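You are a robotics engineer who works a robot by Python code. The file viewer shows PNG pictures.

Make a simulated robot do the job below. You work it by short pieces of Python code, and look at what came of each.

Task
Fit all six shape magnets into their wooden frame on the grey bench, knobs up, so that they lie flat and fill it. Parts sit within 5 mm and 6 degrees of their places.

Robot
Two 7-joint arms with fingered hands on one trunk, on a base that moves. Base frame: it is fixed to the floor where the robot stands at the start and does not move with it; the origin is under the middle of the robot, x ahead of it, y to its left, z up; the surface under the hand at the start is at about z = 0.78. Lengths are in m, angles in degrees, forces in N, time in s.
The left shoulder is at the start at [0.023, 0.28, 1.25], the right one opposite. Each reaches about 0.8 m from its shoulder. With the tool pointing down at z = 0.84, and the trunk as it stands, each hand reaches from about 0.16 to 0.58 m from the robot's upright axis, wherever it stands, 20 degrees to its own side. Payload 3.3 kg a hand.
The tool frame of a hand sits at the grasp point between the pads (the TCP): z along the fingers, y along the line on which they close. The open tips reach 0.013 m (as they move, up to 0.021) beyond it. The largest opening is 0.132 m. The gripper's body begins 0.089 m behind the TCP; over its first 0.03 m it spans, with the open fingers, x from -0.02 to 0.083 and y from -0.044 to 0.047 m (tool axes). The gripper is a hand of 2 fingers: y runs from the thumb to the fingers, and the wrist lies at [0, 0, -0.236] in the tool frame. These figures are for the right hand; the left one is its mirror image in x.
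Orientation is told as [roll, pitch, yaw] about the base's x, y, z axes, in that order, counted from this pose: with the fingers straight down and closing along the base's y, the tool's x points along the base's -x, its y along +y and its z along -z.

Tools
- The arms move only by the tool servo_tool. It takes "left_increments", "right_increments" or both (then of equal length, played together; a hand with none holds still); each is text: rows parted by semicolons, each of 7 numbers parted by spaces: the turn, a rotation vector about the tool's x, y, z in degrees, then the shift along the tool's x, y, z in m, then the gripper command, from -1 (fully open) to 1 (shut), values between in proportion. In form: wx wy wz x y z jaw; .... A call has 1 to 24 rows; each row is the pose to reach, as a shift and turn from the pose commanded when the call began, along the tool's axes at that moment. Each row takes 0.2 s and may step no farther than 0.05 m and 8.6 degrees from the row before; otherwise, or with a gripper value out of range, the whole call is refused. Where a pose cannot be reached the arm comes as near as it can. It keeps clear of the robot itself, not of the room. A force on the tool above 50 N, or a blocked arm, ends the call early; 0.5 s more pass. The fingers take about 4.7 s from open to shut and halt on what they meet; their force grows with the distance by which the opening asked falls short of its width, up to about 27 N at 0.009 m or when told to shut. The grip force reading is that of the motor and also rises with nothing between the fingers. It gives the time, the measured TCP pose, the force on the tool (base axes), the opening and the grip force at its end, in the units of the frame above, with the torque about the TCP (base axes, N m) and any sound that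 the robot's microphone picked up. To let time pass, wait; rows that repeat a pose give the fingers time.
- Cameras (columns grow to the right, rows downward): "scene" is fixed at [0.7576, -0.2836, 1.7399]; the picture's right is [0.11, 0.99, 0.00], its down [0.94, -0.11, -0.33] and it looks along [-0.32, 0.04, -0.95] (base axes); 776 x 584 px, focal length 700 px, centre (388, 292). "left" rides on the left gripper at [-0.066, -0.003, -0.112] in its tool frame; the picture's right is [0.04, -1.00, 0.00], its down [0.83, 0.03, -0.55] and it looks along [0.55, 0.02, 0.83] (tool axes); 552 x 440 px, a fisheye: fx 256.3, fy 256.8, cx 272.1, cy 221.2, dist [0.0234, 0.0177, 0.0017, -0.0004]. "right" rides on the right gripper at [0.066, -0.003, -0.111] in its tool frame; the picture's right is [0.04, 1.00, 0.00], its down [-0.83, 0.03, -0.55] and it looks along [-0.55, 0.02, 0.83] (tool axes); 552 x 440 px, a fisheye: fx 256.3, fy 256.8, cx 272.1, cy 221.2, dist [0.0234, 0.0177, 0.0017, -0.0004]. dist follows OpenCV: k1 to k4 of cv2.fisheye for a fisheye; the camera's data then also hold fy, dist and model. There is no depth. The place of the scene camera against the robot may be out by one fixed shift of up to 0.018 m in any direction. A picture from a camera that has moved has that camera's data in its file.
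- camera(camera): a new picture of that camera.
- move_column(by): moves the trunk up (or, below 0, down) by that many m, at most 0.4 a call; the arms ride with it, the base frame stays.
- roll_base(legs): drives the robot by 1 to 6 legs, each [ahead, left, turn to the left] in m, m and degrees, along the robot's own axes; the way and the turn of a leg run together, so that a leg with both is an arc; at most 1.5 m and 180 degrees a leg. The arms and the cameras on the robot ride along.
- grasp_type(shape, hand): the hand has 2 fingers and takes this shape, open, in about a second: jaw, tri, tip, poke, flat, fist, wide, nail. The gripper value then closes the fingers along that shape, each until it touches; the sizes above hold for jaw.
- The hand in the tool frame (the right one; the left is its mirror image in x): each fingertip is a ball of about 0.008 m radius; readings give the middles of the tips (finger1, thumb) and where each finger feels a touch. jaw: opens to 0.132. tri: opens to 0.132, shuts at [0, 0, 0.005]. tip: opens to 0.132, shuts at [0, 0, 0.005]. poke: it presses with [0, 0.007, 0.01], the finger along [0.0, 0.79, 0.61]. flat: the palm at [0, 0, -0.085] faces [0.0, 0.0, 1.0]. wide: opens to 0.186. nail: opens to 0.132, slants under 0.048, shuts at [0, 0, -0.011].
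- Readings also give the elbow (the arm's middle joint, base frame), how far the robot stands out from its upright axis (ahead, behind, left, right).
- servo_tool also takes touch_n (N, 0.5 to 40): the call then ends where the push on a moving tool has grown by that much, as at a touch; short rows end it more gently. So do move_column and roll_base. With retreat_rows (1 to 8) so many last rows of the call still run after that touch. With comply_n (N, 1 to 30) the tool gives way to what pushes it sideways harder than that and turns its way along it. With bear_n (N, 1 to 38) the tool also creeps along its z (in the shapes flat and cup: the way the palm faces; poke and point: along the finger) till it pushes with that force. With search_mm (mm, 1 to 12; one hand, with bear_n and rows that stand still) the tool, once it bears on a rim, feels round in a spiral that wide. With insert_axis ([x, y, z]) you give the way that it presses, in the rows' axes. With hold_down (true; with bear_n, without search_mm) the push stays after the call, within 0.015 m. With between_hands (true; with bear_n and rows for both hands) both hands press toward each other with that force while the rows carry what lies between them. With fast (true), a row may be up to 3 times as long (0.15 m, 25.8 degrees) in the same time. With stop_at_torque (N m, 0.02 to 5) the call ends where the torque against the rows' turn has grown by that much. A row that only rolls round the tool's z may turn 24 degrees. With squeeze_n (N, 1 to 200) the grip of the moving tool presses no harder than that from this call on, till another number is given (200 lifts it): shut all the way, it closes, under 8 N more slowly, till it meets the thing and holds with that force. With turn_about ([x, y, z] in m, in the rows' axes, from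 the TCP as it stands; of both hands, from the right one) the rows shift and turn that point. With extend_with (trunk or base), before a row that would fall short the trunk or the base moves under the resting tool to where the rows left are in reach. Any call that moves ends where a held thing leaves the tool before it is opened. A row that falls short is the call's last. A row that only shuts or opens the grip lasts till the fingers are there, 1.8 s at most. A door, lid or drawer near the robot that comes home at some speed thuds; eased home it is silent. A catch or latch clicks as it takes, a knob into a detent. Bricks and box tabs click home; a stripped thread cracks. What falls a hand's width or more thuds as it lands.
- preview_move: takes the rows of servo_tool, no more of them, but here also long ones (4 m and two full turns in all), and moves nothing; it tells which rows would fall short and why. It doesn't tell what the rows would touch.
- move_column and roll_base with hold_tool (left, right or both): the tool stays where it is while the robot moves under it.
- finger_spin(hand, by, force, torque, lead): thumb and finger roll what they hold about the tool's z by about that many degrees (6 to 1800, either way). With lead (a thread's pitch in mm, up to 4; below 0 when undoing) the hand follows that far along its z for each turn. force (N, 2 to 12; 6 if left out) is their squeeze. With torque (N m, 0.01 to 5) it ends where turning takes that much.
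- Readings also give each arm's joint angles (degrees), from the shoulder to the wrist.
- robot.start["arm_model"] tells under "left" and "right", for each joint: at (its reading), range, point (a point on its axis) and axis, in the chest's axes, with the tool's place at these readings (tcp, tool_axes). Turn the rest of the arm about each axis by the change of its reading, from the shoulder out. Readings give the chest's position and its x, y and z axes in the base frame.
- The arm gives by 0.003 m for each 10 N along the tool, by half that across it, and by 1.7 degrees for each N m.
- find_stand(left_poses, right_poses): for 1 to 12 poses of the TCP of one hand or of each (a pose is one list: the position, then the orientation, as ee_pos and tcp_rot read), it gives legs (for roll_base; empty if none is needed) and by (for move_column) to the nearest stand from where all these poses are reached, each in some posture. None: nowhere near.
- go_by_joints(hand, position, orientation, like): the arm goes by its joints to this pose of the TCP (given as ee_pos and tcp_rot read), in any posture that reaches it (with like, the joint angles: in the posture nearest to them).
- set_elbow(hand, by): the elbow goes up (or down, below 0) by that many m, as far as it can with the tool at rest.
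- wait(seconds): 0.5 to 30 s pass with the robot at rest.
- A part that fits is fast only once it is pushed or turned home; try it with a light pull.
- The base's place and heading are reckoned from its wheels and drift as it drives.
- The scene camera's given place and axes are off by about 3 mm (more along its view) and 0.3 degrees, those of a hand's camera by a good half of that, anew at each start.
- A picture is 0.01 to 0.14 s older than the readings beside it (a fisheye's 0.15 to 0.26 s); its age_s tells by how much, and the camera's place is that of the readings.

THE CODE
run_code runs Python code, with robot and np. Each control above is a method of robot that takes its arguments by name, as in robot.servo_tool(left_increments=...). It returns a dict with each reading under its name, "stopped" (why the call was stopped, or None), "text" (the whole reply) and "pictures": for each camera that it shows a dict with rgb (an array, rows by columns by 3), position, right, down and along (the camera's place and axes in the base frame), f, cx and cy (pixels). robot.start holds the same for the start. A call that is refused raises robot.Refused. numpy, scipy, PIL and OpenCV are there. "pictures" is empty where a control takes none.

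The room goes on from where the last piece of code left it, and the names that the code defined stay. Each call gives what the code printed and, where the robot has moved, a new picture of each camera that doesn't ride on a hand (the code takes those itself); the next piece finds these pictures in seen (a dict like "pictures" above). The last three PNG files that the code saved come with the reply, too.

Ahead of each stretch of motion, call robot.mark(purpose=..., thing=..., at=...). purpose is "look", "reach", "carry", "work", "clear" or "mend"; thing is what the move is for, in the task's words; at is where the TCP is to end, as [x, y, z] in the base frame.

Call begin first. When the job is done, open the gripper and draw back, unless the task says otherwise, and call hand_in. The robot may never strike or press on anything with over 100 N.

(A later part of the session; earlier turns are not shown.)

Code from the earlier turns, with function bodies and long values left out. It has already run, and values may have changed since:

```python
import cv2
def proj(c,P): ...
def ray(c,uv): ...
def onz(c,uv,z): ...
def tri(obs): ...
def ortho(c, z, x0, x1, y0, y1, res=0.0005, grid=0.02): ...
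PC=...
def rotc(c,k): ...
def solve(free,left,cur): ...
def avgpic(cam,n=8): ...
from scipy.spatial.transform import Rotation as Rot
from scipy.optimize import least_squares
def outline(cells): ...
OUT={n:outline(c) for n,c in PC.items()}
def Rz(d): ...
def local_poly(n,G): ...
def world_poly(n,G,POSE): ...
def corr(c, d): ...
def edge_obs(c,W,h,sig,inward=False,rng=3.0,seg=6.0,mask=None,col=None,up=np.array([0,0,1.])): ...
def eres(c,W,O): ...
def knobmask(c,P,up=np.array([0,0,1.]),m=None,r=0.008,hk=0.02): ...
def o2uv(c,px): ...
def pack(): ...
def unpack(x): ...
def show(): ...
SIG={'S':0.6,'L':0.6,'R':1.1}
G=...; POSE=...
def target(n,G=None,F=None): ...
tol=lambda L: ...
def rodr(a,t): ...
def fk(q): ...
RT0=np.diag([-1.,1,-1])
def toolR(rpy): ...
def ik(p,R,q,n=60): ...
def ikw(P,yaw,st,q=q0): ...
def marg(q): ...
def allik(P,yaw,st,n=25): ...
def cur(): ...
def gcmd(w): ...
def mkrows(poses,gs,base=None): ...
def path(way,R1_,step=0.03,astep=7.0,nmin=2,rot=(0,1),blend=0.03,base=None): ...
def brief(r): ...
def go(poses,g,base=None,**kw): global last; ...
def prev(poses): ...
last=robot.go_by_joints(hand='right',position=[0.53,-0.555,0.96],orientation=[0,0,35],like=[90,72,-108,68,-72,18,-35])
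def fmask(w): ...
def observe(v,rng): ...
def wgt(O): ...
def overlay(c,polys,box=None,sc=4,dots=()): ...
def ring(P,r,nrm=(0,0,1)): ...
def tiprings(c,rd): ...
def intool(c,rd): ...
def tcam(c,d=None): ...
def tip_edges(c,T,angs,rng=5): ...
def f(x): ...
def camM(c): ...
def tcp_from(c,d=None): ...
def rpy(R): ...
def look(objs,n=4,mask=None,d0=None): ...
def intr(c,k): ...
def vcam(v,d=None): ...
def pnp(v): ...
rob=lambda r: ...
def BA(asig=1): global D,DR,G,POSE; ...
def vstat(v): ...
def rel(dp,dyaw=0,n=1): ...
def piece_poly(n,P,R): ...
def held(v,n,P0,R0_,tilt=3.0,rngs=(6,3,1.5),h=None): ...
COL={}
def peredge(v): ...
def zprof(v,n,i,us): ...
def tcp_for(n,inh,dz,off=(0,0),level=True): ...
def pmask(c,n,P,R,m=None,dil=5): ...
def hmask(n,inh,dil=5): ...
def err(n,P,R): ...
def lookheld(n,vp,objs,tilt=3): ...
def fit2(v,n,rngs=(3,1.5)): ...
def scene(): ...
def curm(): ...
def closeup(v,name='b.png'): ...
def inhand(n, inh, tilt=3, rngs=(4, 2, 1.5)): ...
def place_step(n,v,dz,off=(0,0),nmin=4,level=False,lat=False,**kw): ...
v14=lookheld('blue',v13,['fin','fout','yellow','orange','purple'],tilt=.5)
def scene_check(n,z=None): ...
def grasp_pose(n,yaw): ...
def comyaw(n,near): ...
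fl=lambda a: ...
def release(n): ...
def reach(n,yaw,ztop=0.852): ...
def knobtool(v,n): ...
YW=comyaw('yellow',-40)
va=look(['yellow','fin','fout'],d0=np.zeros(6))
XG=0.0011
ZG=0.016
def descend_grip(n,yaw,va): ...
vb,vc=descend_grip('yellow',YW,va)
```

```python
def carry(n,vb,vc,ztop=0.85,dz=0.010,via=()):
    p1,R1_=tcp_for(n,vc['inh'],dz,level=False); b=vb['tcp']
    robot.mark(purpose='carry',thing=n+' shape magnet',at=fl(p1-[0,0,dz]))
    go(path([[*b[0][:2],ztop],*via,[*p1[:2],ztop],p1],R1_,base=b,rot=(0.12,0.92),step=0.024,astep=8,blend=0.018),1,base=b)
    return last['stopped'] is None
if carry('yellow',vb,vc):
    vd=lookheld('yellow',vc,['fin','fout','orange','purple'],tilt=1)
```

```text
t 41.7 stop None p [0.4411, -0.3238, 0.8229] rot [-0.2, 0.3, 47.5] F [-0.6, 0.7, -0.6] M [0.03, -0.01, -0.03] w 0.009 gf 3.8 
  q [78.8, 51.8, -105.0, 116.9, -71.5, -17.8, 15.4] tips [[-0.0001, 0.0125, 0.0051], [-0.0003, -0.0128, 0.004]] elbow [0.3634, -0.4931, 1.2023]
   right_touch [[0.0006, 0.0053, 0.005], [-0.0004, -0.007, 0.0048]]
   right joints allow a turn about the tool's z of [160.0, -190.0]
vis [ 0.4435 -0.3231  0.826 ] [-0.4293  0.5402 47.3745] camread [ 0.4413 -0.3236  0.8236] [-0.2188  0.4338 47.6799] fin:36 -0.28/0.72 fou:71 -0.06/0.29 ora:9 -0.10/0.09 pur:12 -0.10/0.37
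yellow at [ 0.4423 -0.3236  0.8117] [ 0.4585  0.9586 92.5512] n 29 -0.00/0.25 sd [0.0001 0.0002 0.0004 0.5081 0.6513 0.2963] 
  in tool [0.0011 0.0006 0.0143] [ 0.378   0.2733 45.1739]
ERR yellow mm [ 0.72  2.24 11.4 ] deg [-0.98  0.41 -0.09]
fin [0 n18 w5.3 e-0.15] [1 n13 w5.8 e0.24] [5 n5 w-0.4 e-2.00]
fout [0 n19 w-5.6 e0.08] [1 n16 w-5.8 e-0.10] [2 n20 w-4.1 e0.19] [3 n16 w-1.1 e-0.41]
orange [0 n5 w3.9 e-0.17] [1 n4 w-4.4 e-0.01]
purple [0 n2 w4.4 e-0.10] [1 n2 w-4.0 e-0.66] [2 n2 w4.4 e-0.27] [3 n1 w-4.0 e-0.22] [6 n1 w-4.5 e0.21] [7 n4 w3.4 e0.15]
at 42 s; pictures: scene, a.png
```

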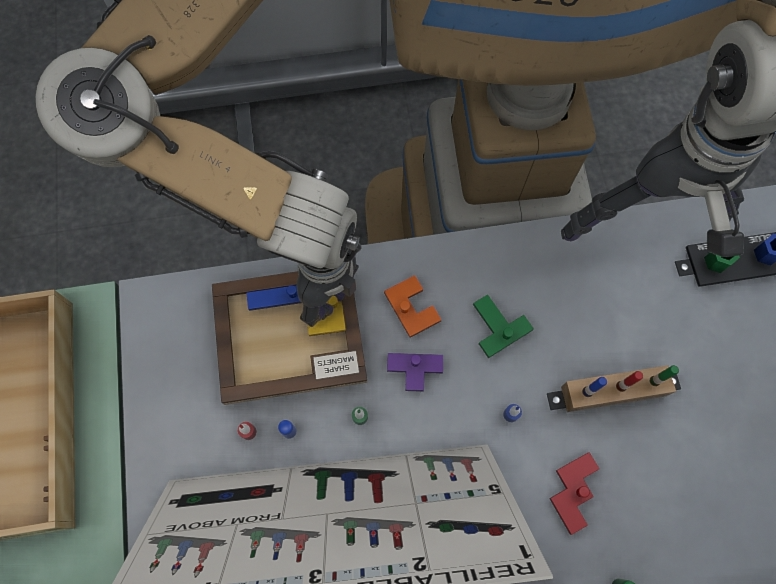

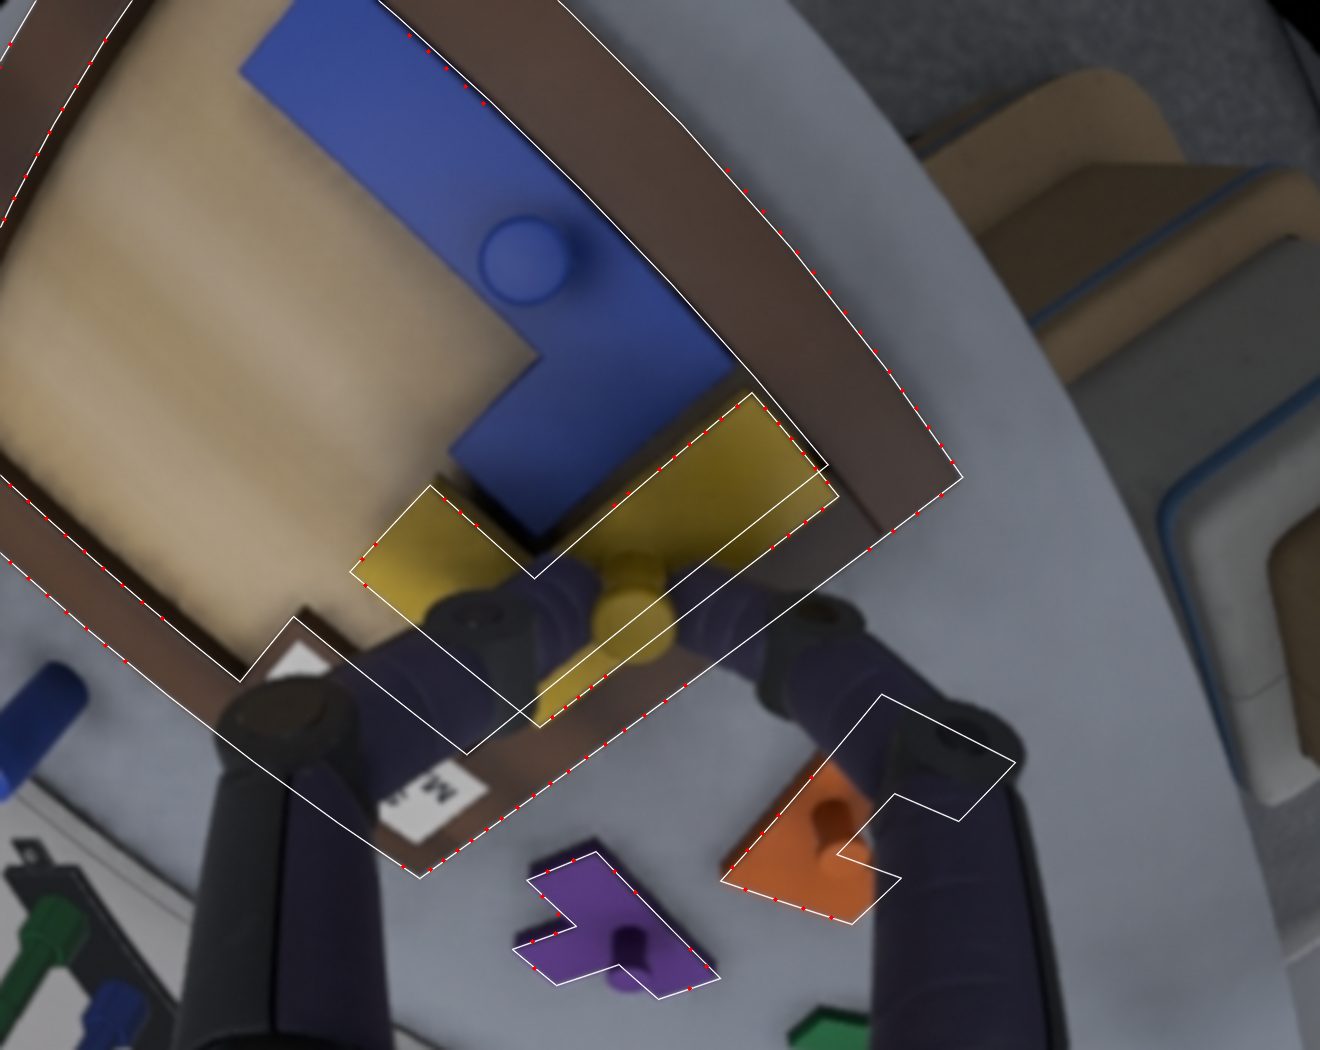

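```python
def observe(v,rng):
    c=vcam(v); v['E']=[]; placed=[n for n in PC if len(POSE[n])>3]
    Wp={n:world_poly(n,G,POSE) for n in OUT}
    inside=lambda n,p:cv2.pointPolygonTest((Wp[n][:,:2]*1000).astype(np.float32),(float(p[0]*1000),float(p[1]*1000)),False)>0
    m=fmask(v['w']) if v['w'] is not None else np.zeros(c['rgb'].shape[:2],np.uint8)
    if 'mask' in v: m=m|v['mask']
    for n in PC:
        if n in v['objs'] or n in placed: m=knobmask(c,np.r_[POSE[n][:2],Wp[n][0,2]],m=m)
    for n in v['objs']:
        W=Wp[n]; O=edge_obs(c,W,G['h'] if n in PC else G['hf'],SIG[v['k']],inward=n=='fin',rng=rng,mask=m,seg=8)
        if n=='fin' or n in placed:
            keep=[]
            for o in O:
                i=int(o[0]); t=W[(i+1)%len(W)]-W[i]; nn=np.cross(t,[0,0,1]); nn*=(-1 if n=='fin' else 1)/np.linalg.norm(nn); p=W[i]+o[1]*t+nn*.005
                keep.append(not(any(inside(k,p) for k in placed if k!=n) or not inside('fin',p)))
            O=O[np.array(keep,bool)]
        if len(O): v['E'].append((n,O))
def held(v,n,P0_,R0_,tilt=3.0,rngs=(6,3,1.5),zs=0.003):
    c=vcam(v); x=np.zeros(6)
    pose=lambda x:(P0_+x[:3],Rot.from_rotvec(np.radians(x[3:])).as_matrix()@R0_)
    for rng in rngs:
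        P,R=pose(x); m=knobmask(c,P,m=fmask(v['w']),hk=.017)
        for k in PC:
            if k!=n and len(POSE[k])>3: m=knobmask(c,np.r_[POSE[k][:2],G['zf']],m=m,r=.009)
        O=edge_obs(c,piece_poly(n,P,R),G['h'],SIG['R'],rng=rng,mask=m,seg=6,col=COL.get(n))
        f=lambda x:np.r_[rob(eres(c,piece_poly(n,*pose(x)),O)*wgt(O)),x/np.array([.003,.003,zs,tilt,tilt,8])]
        r=least_squares(f,x,x_scale=[.001]*3+[.5]*3); x=r.x
    P,R=pose(x); e=eres(c,piece_poly(n,P,R),O); p,Rt=v['tcp']
    print(n,'n',len(O),'%.2f/%.2f'%(e.mean(),e.std()),'in tool',Rt.T@(P-p),Rot.from_matrix(RT0@Rt.T@R).as_euler('xyz',degrees=True))
    v['held']=(P,R); v['inh']=(Rt.T@(P-p),Rt.T@R); v['HO']=O; return P,R
def lookheld(n,vp,objs=None,tilt=.5,d0=None):
    objs=objs or [k for k in OUT if k!=n]
    inh=vp['inh']; v=look(objs,mask=hmask(n,inh),d0=vp['d'] if d0 is None else d0); p,R=v['tcp']
    print('by earlier grip:',end=' '); err(n,p+R@inh[0],R@inh[1])
    P,Rp=held(v,n,p+R@inh[0],R@inh[1],tilt=tilt,rngs=(3,2,1.5),zs=.0003); v['err']=err(n,P,Rp)
    overlay(vcam(v),[piece_poly(n,P,Rp)]+[world_poly(k,G,POSE) for k in objs],(60,0,500,350),3,dots=np.vstack([v['HO'][:,2:4]]+[O[:,2:4] for _,O in v['E']])).save('a.png')
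    return v
vd=lookheld('yellow',vc,d0=vd['d']); scene_check('yellow',vd['held'][0][2])
place_step('yellow',vd,0.0078,nmin=2)
ve=lookheld('yellow',vd); scene_check('yellow',ve['held'][0][2])
```

```text
vis [ 0.4437 -0.3234  0.8262] [-0.2521  0.5522 47.4919] camread [ 0.4413 -0.3236  0.8236] [-0.2188  0.4338 47.6799] blu:17 -0.02/0.39 ora:8 -0.11/0.05 pur:12 -0.10/0.36 gre:3 -0.15/0.22 fin:32 0.09/0.30 fou:77 -0.07/0.36
by earlier grip: ERR yellow mm [ 1.08  1.79 10.94] deg [-0.51  0.28 -0.34]
yellow n 29 -0.06/0.28 in tool [0.0009 0.0007 0.0148] [ 0.1125  0.1918 45.0995]
ERR yellow mm [ 0.96  2.1  11.18] deg [-0.77  0.29 -0.04]
scene 10 ERR yellow mm [ 1.83  2.31 11.18] deg [ 0.    0.   -0.11]
move [-0.91 -2.29 -3.37] [ 0.25 -0.55  0.04]
t 42.5 stop None p [0.4402, -0.3279, 0.8198] rot [-0.3, -0.4, 47.6] F [0.2, 0.0, 0.0] M [0.01, -0.01, 0.03] w 0.009 gf 3.9 
  q [78.1, 53.1, -105.1, 117.0, -70.2, -18.6, 13.9] tips [[-0.0001, 0.0125, 0.0051], [-0.0003, -0.0128, 0.004]] elbow [0.36, -0.4961, 1.1945]
   right_touch [[0.0005, 0.0062, 0.0053], [0.0004, -0.0069, 0.0039]]
   right joints allow a turn about the tool's z of [160.0, -190.0]
vis [ 0.4428 -0.3252  0.8211] [-0.3051 -0.2383 47.4582] camread [ 0.4419 -0.3264  0.8201] [-0.3171 -0.3457 47.6135] blu:18 0.04/0.48 ora:8 -0.14/0.11 pur:11 0.01/0.28 gre:3 -0.19/0.24 fin:33 0.15/0.24 fou:78 -0.07/0.38
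by earlier grip: ERR yellow mm [0.17 0.46 6.  ] deg [-0.23 -0.28 -0.08]
yellow n 32 0.12/0.26 in tool [0.0007 0.0007 0.0148] [ 0.1705  0.6096 45.0301]
ERR yellow mm [0.33 0.56 6.  ] deg [-0.65 -0.24 -0.15]
scene 9 ERR yellow mm [ 0.29 -0.27  6.  ] deg [ 0.    0.   -0.22]
at 43 s; pictures: scene, a.png
```

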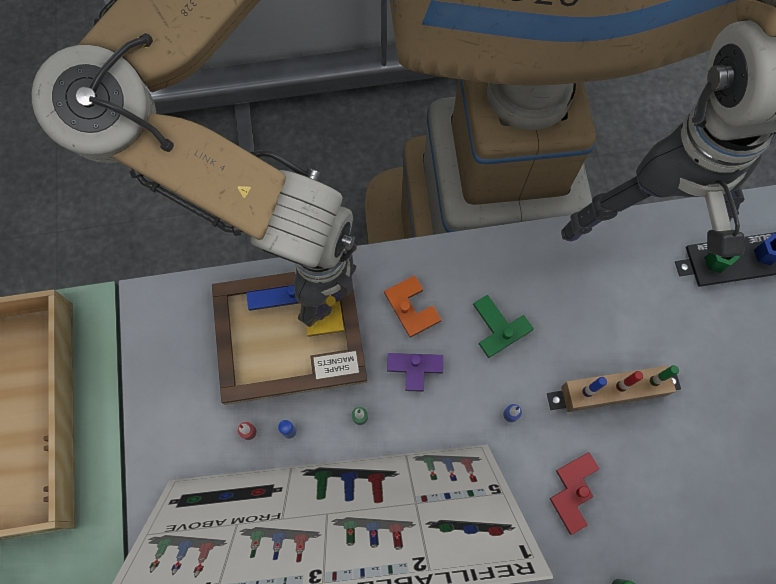

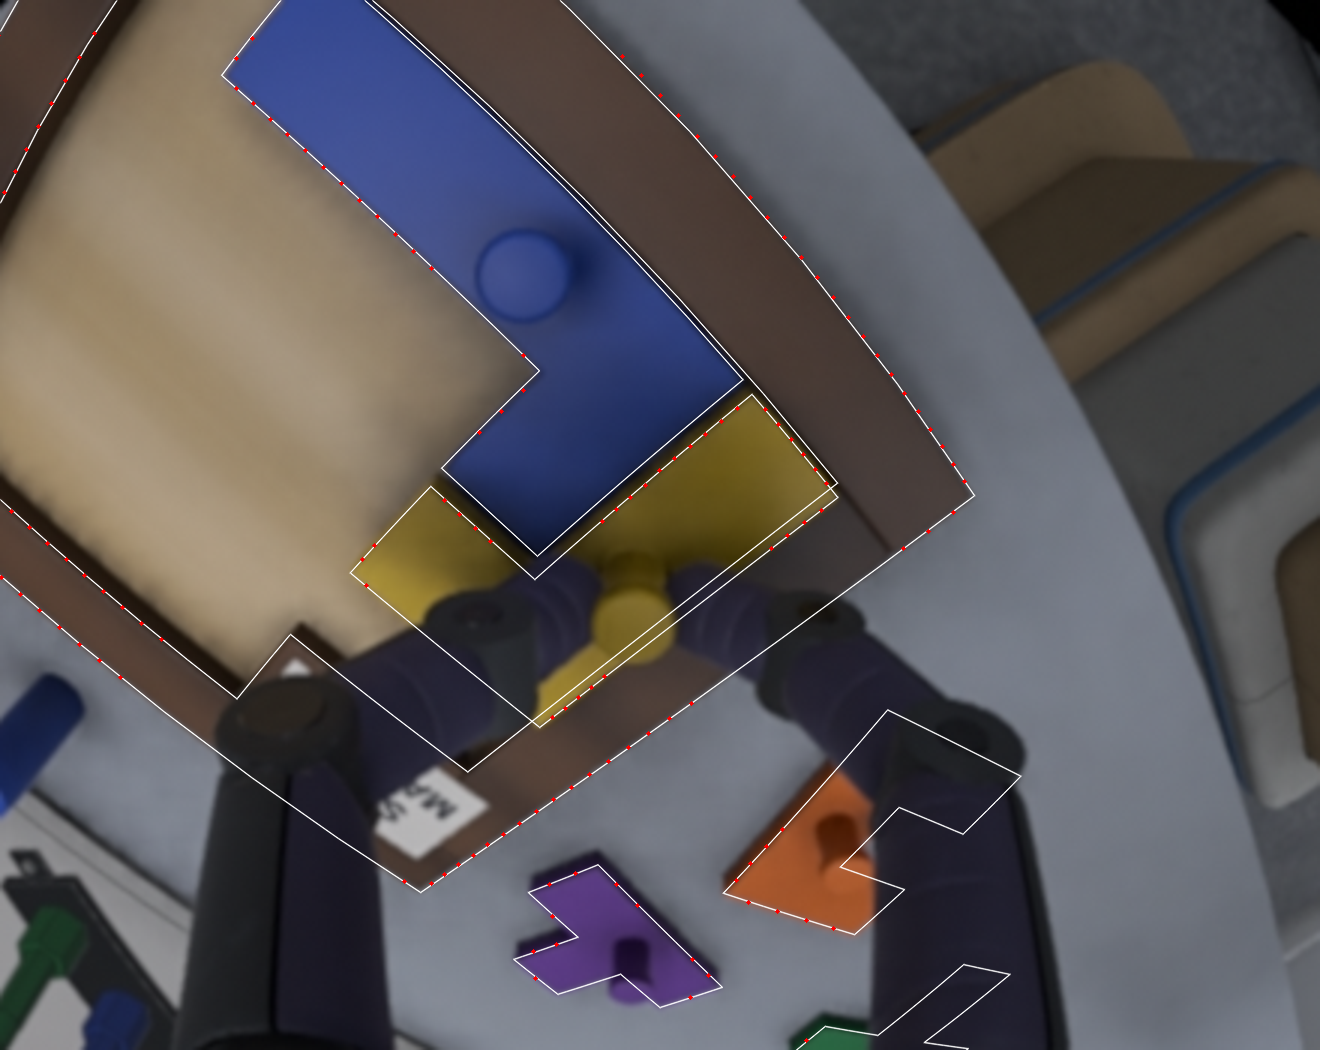

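```python
go(rel([-0.0004,0.0,-0.0059],0.15,n=3),1,touch_n=4)
vf=lookheld('yellow',ve); scene_check('yellow',vf['held'][0][2])
```

```text
t 43.4 stop None p [0.44, -0.3258, 0.8156] rot [-0.1, -0.3, 47.5] F [-0.3, 0.8, -0.3] M [0.01, 0.02, 0.01] w 0.009 gf 4.1 
  q [77.2, 52.8, -105.3, 116.2, -69.3, -19.3, 13.2] tips [[-0.0001, 0.0125, 0.0051], [-0.0003, -0.0128, 0.004]] elbow [0.361, -0.4962, 1.1928]
   right_touch [[0.0018, 0.0071, 0.0061], [0.0002, -0.0068, 0.0028]]
   right joints allow a turn about the tool's z of [160.0, -190.0]
vis [ 0.4424 -0.3256  0.8172] [-0.2642 -0.2685 47.4236] camread [ 0.4399 -0.3259  0.8147] [-0.1493 -0.4817 47.5709] blu:19 0.05/0.53 ora:8 -0.15/0.07 pur:12 -0.09/0.37 gre:1 -0.34/0.00 fin:33 0.16/0.29 fou:80 -0.07/0.39
by earlier grip: ERR yellow mm [-0.08  0.19  2.1 ] deg [-0.6  -0.23 -0.18]
yellow n 34 0.13/0.18 in tool [0.0006 0.0005 0.0149] [ 0.1665  0.9203 45.0031]
ERR yellow mm [0.04 0.14 1.95] deg [-0.91 -0.25 -0.21]
scene 10 ERR yellow mm [-0.1   0.05  1.95] deg [ 0.    0.   -0.19]
at 43 s; pictures: scene, a.png
```

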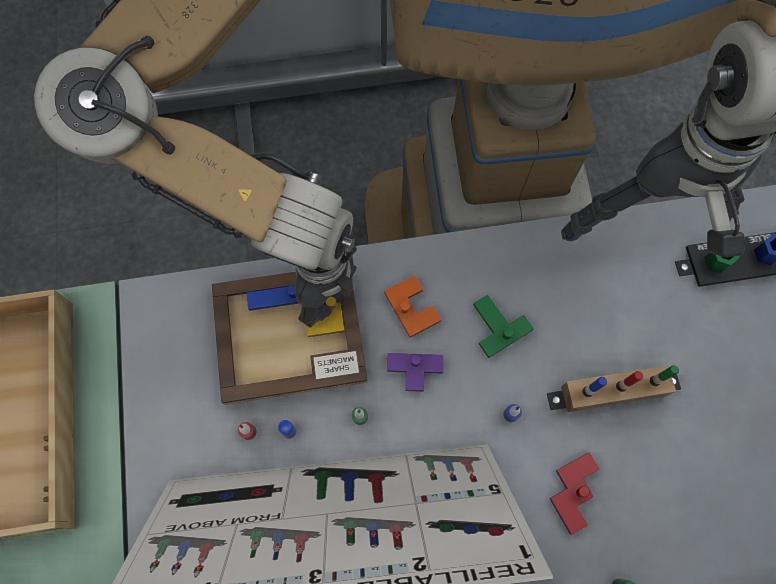

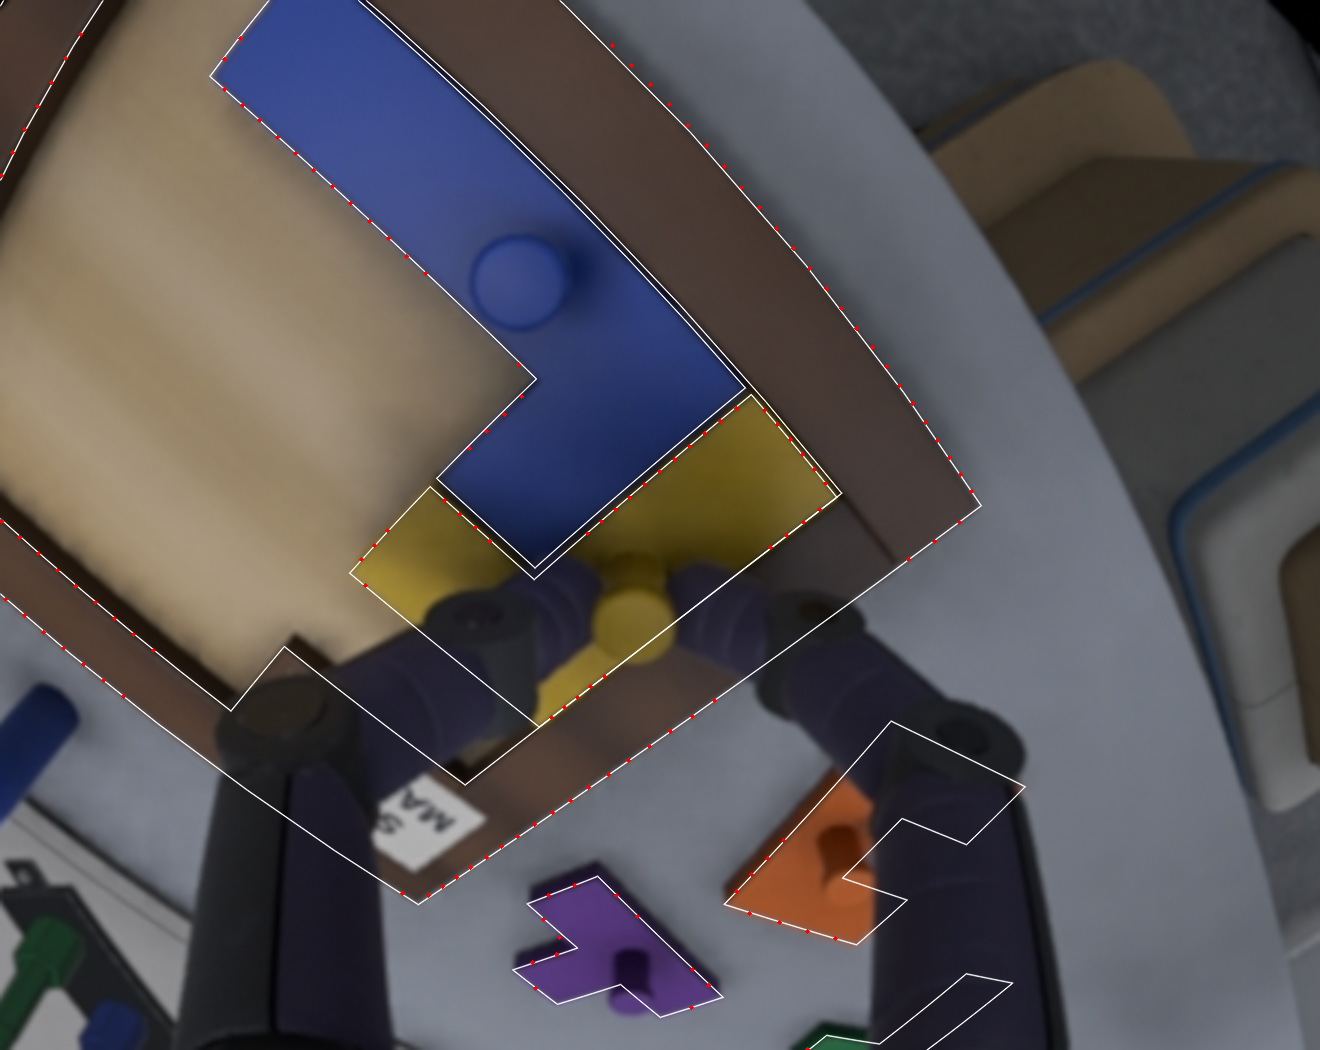

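```python
go(rel([0,0,-0.0014],0.1,n=1),1)
release('yellow')
YW=comyaw('orange',20); print(YW); reach('orange',YW)
POSE['yellow']=[*scene_check('yellow'),G['zf']]; POSE['blue']=[*scene_check('blue'),G['zf']]
va=look(['orange','purple','green','fin','fout'],d0=np.zeros(6)); knobtool(va,'orange')
overlay(vcam(va),[world_poly(n,G,POSE) for n in OUT],None,2).save('a.png')
```

```text
t 43.8 stop None p [0.4402, -0.3261, 0.8154] rot [-0.2, -0.4, 47.6] F [-0.6, 0.2, 3.9] M [0.02, -0.02, -0.01] w 0.0093 gf 3.8 
  q [77.1, 52.9, -105.3, 116.1, -69.1, -19.3, 13.0] tips [[-0.0001, 0.0125, 0.0051], [-0.0003, -0.0128, 0.004]] elbow [0.357, -0.498, 1.1943]
   right_touch [[0.0009, 0.0083, 0.0088], [0.001, -0.0082, 0.007]]
   right joints allow a turn about the tool's z of [160.0, -190.0]
t 45.5 stop None p [0.4403, -0.3259, 0.8158] rot [-0.2, -0.3, 47.6] F [0.5, 0.0, -0.3] M [-0.01, 0.0, 0.02] w 0.024 gf 0.1 
  q [77.2, 52.8, -105.2, 116.2, -69.3, -19.3, 13.2] tips [[0.0, 0.0205, 0.0054], [-0.0006, -0.0205, 0.0049]] elbow [0.3587, -0.4955, 1.1945]
   left_mean force [-0.08, 0.17, 0.0]
   right_mean force [0.04, -0.06, 0.16]
   right joints allow a turn about the tool's z of [160.0, -190.0]
22.07657127457024
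t 47.4 stop None p [0.4516, -0.2252, 0.8213] rot [0.1, 0.2, 22.2] F [-0.4, -0.1, -0.5] M [0.01, -0.03, -0.04] w 0.0249 gf 0.0 
  q [84.3, 30.6, -112.7, 113.3, -68.1, -15.2, 58.3] tips [[0.0, 0.0205, 0.0054], [-0.0006, -0.0205, 0.0049]] elbow [0.4275, -0.4061, 1.2066]
   right joints allow a turn about the tool's z of [110.0, -240.0]
scene 21 ERR yellow mm [-0.51  0.21  0.  ] deg [ 0.    0.   -0.13]
scene 19 ERR blue mm [-0.57  0.49  0.  ] deg [0.   0.   0.49]
vis [ 0.4545 -0.2251  0.8249] [-0.0588  0.3556 22.316 ] camread [ 0.4527 -0.2264  0.8213] [ 0.0799  0.2235 22.4094] ora:37 0.14/0.12 pur:14 -0.11/0.17 gre:1 0.21/0.00 fin:20 -0.11/0.21 fou:35 0.14/0.17
knob base in tool [0.0001 0.0005 0.0369]
at 47 s; pictures: scene, a.png
```

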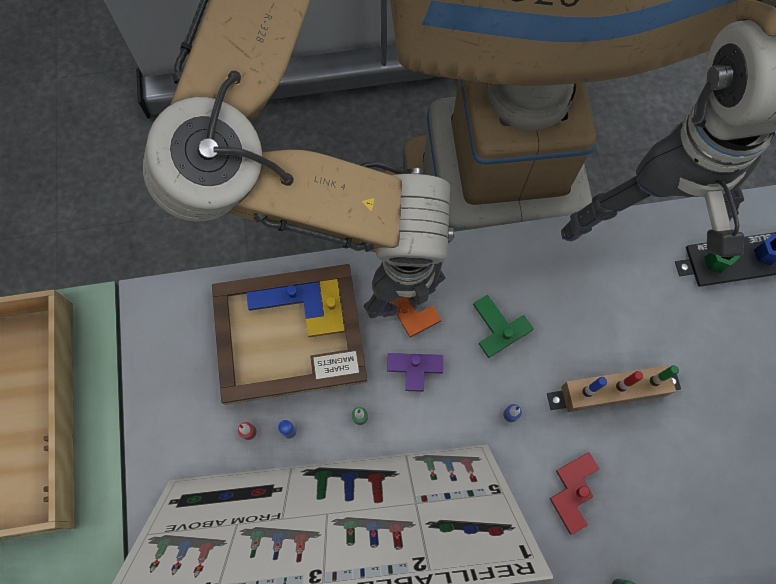

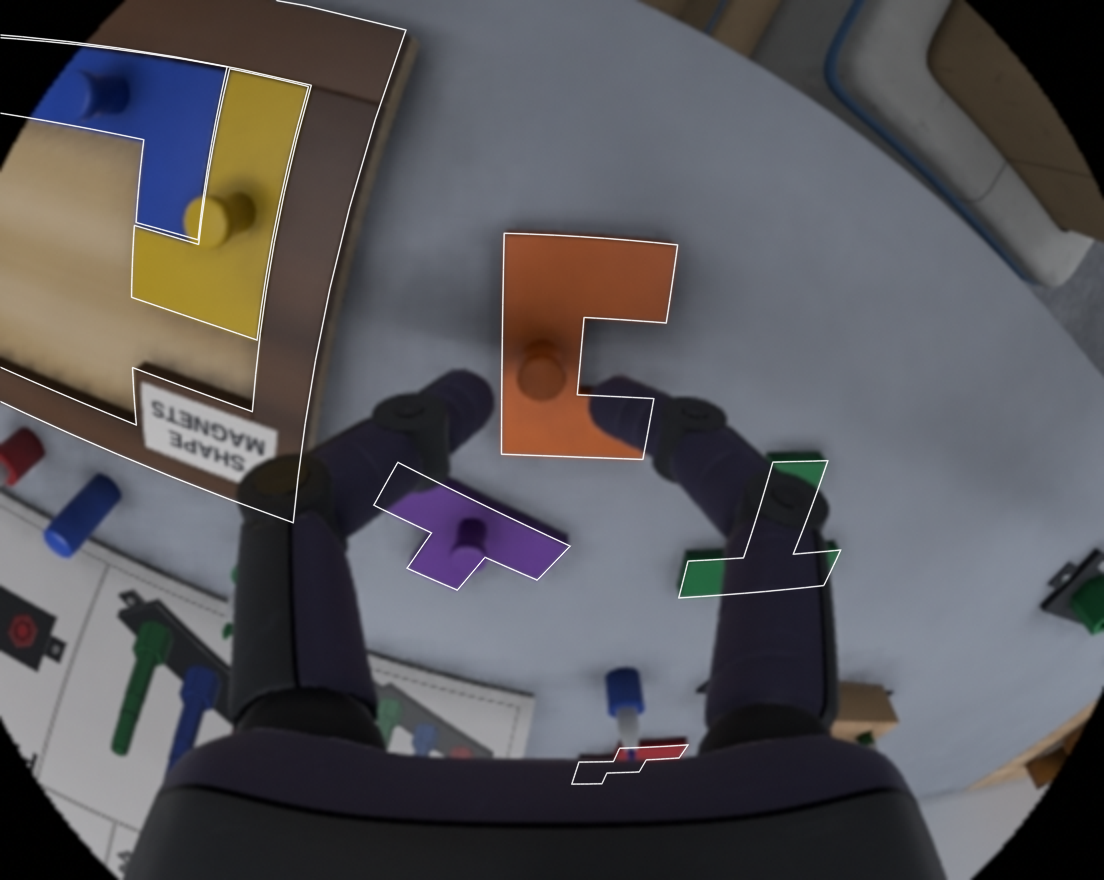

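```python
def scene_placed():
    vs=scene()
    for n in PC:
        if len(POSE[n])>3:
            try: x=fit2(vs,n,(1.5,1.25)); err(n,np.r_[x[:2],G['zf']],Rz(x[2]))
            except Exception as e: print(n,e)
    fit2(vs,'frame',(1.5,)); return vs
vs=scene_placed()
ZG=0.0168
vb,vc=descend_grip('orange',YW,va)
```

```text
yellow [ 0.4412 -0.3253 92.3657  0.8003] change [ 0.0001  0.0004 -0.1367  0.    ] yel:5 0.00/0.01
ERR yellow mm [-0.41  0.6   0.  ] deg [ 0.    0.   -0.27]
blue [  0.4182  -0.3785 -87.7933   0.8003] change [ 0.0007  0.     -0.9202  0.    ] blu:6 -0.00/0.04
ERR blue mm [0.16 0.5  0.  ] deg [ 0.    0.   -0.43]
frame [ 0.4706 -0.3895  2.6628] change [-0.      0.0001  0.0283] fin:26 0.03/0.13 fou:58 0.01/0.19
t 48.4 stop None p [0.4529, -0.2262, 0.8014] rot [0.0, -0.1, 22.3] F [-0.7, -0.1, 0.6] M [-0.01, 0.04, 0.0] w 0.0249 gf 0.1 
  q [81.4, 30.0, -113.6, 110.4, -65.8, -17.7, 55.7] tips [[0.0, 0.0205, 0.0054], [-0.0006, -0.0205, 0.0049]] elbow [0.4293, -0.4031, 1.1894]
   right joints allow a turn about the tool's z of [120.0, -230.0]
vis [ 0.4553 -0.2244  0.8044] [-0.09   -0.0902 22.3195] camread [ 0.4534 -0.2246  0.8033] [ 0.0396 -0.2364 22.3782] ora:39 0.18/0.17 pur:16 0.08/0.27 fin:19 0.15/0.17 fou:32 0.24/0.24
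orange n 54 0.04/0.16 in tool [0.0011 0.0002 0.0168] [ 0.0683  0.0561 -0.1761]
t 49.6 stop None p [0.4526, -0.2264, 0.8017] rot [0.0, -0.1, 22.3] F [-0.9, -0.2, 0.3] M [0.02, 0.01, -0.01] w 0.0083 gf 4.0 
  q [81.4, 30.1, -113.6, 110.5, -65.8, -17.7, 55.7] tips [[0.0005, 0.0136, 0.0063], [-0.0004, -0.012, 0.0054]] elbow [0.4283, -0.4055, 1.1943]
   left_mean force [-0.19, 0.22, -0.04]
   right_mean force [-0.04, -0.09, 0.59]
   right_touch [[0.0008, 0.0126, 0.0144], [0.0008, -0.0063, 0.0055]]
   right joints allow a turn about the tool's z of [120.0, -230.0]
orange n 50 0.04/0.15 in tool [0.001  0.0007 0.0144] [-0.2122 -0.1536 -0.1983]
at 50 s; pictures: scene, b.png
```

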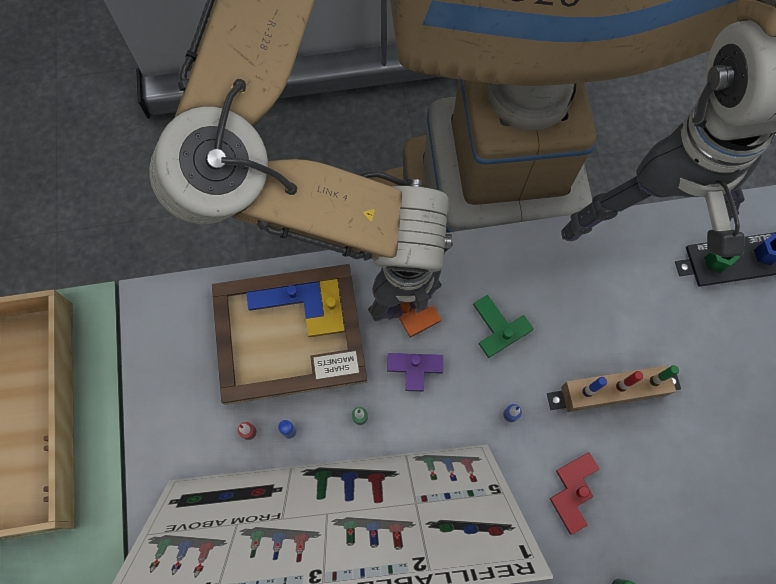

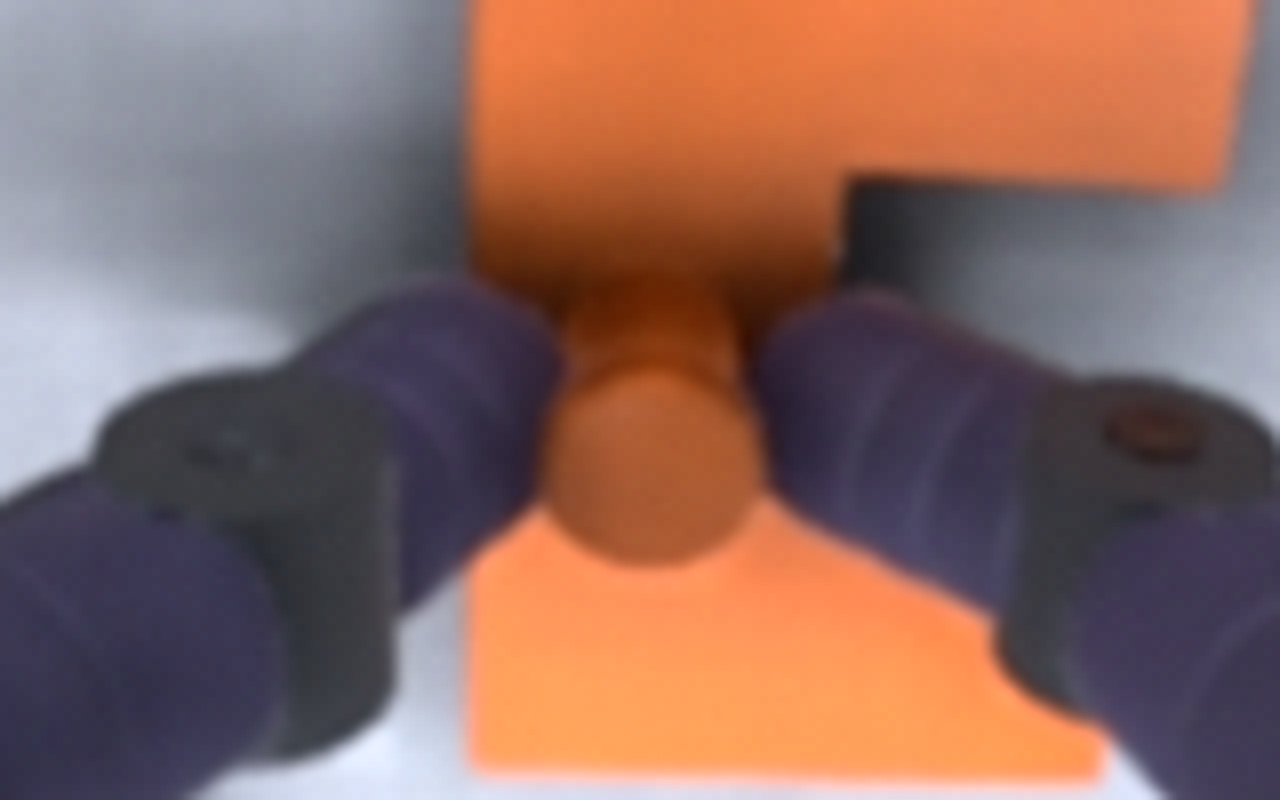

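```python
vc=inhand('orange',vc['inh'],tilt=4); closeup(vc)
```

```text
orange n 50 0.03/0.13 in tool [0.0011 0.0008 0.0141] [-0.9225 -0.1201 -0.3042]
at 50 s; pictures: b.png
```

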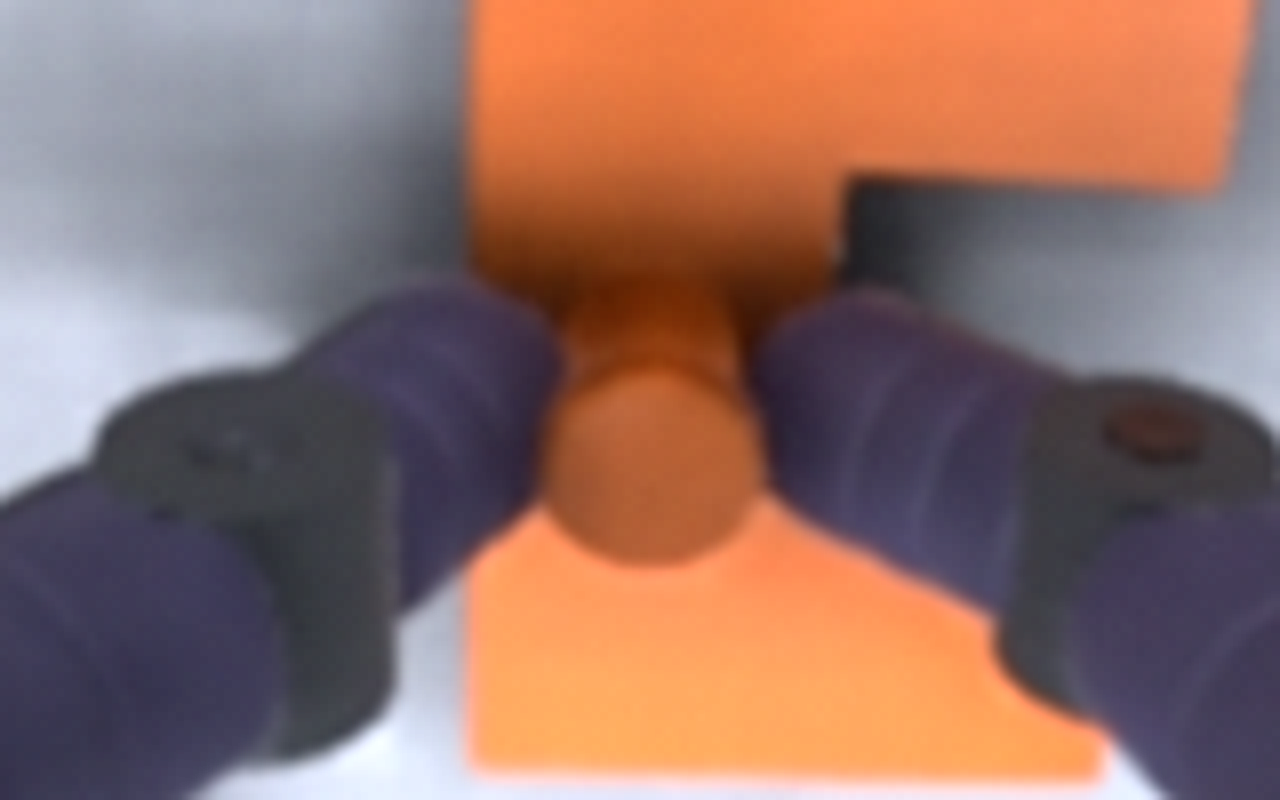

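```python
POSE['blue']=[0.4180,-0.3785,-87.55,G['zf']]; POSE['yellow']=[0.4412,-0.3254,92.4,G['zf']]
if carry('orange',vb,vc,dz=0.009):
    vd=lookheld('orange',vc,tilt=1.5); scene_check('orange',vd['held'][0][2])
```

```text
t 52.9 stop None p [0.5223, -0.4265, 0.82] rot [-0.4, -0.2, 92.5] F [0.5, 0.6, -1.0] M [0.01, 0.0, 0.02] w 0.0079 gf 3.4 
  q [93.1, 52.9, -125.1, 90.1, -56.1, 1.1, -55.6] tips [[0.0005, 0.0136, 0.0063], [-0.0004, -0.012, 0.0054]] elbow [0.3623, -0.5006, 1.2393]
   right_touch [[0.0015, 0.0112, 0.0131], [0.0002, -0.0066, 0.0073]]
   right joints allow a turn about the tool's z of [240.0, -120.0]
vis [ 0.5247 -0.4249  0.8214] [-0.3311 -0.3672 92.4367] camread [ 0.5226 -0.4266  0.8204] [-0.4434 -0.3067 92.4794] yel:7 -0.03/0.10 blu:7 -0.42/0.14 pur:9 -0.02/0.24 fin:29 0.13/0.18 fou:74 0.14/0.38
by earlier grip: ERR orange mm [-0.29  0.38  6.98] deg [ 0.55 -1.23 -0.51]
orange n 49 0.07/0.13 in tool [0.0009 0.0004 0.0143] [-4.5055  0.0442  0.0292]
ERR orange mm [0.08 0.51 6.78] deg [ 0.55 -4.82 -0.21]
scene 11 ERR orange mm [0.09 0.47 6.78] deg [ 0.    0.   -0.07]
at 53 s; pictures: scene, a.png
```

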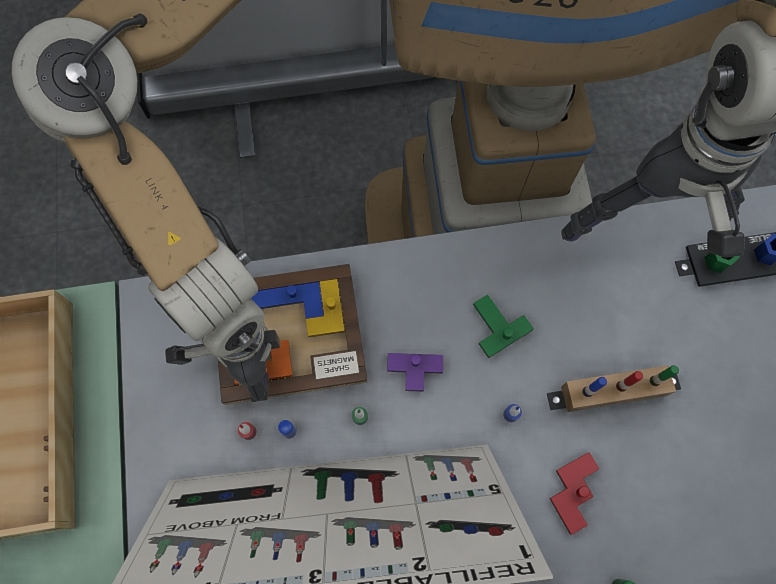

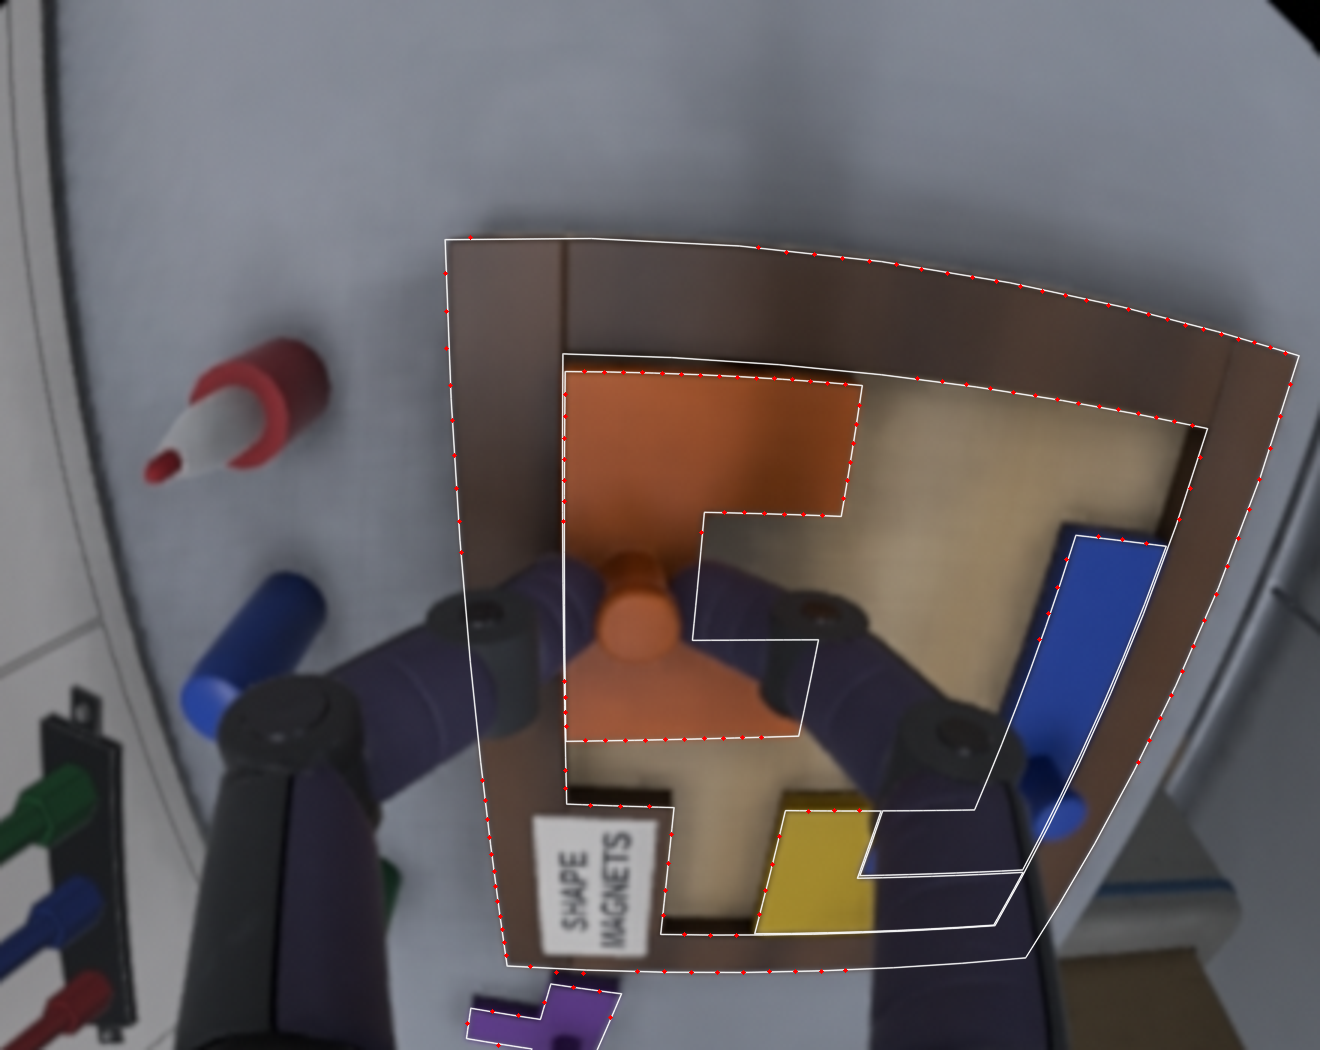

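```python
go(rel([-0.0001,-0.0005,-0.0058],0.1,n=3),1,touch_n=4)
ve=lookheld('orange',vd,tilt=3); scene_check('orange',ve['held'][0][2])
```

```text
t 54.3 stop stopped in row 3 (right hand): the force on the tool changed by as much as was asked; the commanded pose now lies on the row's line, as far along as the tool got p [0.5219, -0.4261, 0.8156] rot [-0.4, -0.4, 93.0] F [0.2, 0.5, 0.7] M [-0.01, 0.02, 0.02] w 0.0065 gf 2.4 
  q [92.3, 52.4, -125.1, 89.0, -55.4, 1.3, -56.5] tips [[0.0003, 0.0127, 0.0046], [-0.0004, -0.012, 0.0054]] elbow [0.3652, -0.4972, 1.2366]
   right_touch [[0.0012, 0.0078, 0.0073], [0.0006, -0.0066, 0.0051]]
   right joints allow a turn about the tool's z of [240.0, -120.0]
   stopped in row 3 (right hand) the force on the tool changed by as much as was asked; the commanded pose now lies on the row's line, as far along as the tool got
vis [ 0.5254 -0.4251  0.8154] [-0.2885 -0.4426 92.8844] camread [ 0.5241 -0.4259  0.8162] [-0.404  -0.335  93.0195] yel:6 -0.07/0.09 blu:6 -0.27/0.37 pur:9 -0.10/0.21 fin:32 0.16/0.20 fou:78 0.19/0.39
by earlier grip: ERR orange mm [0.74 0.23 0.7 ] deg [ 0.62 -4.77  0.24]
orange n 48 0.10/0.15 in tool [0.0011 0.0008 0.0149] [-1.8757 -0.1587 -0.1955]
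ERR orange mm [0.33 0.   0.18] deg [ 0.7  -2.13  0.03]
scene 11 ERR orange mm [ 0.2  -0.19  0.18] deg [0.   0.   0.03]
at 54 s; pictures: scene, a.png
```

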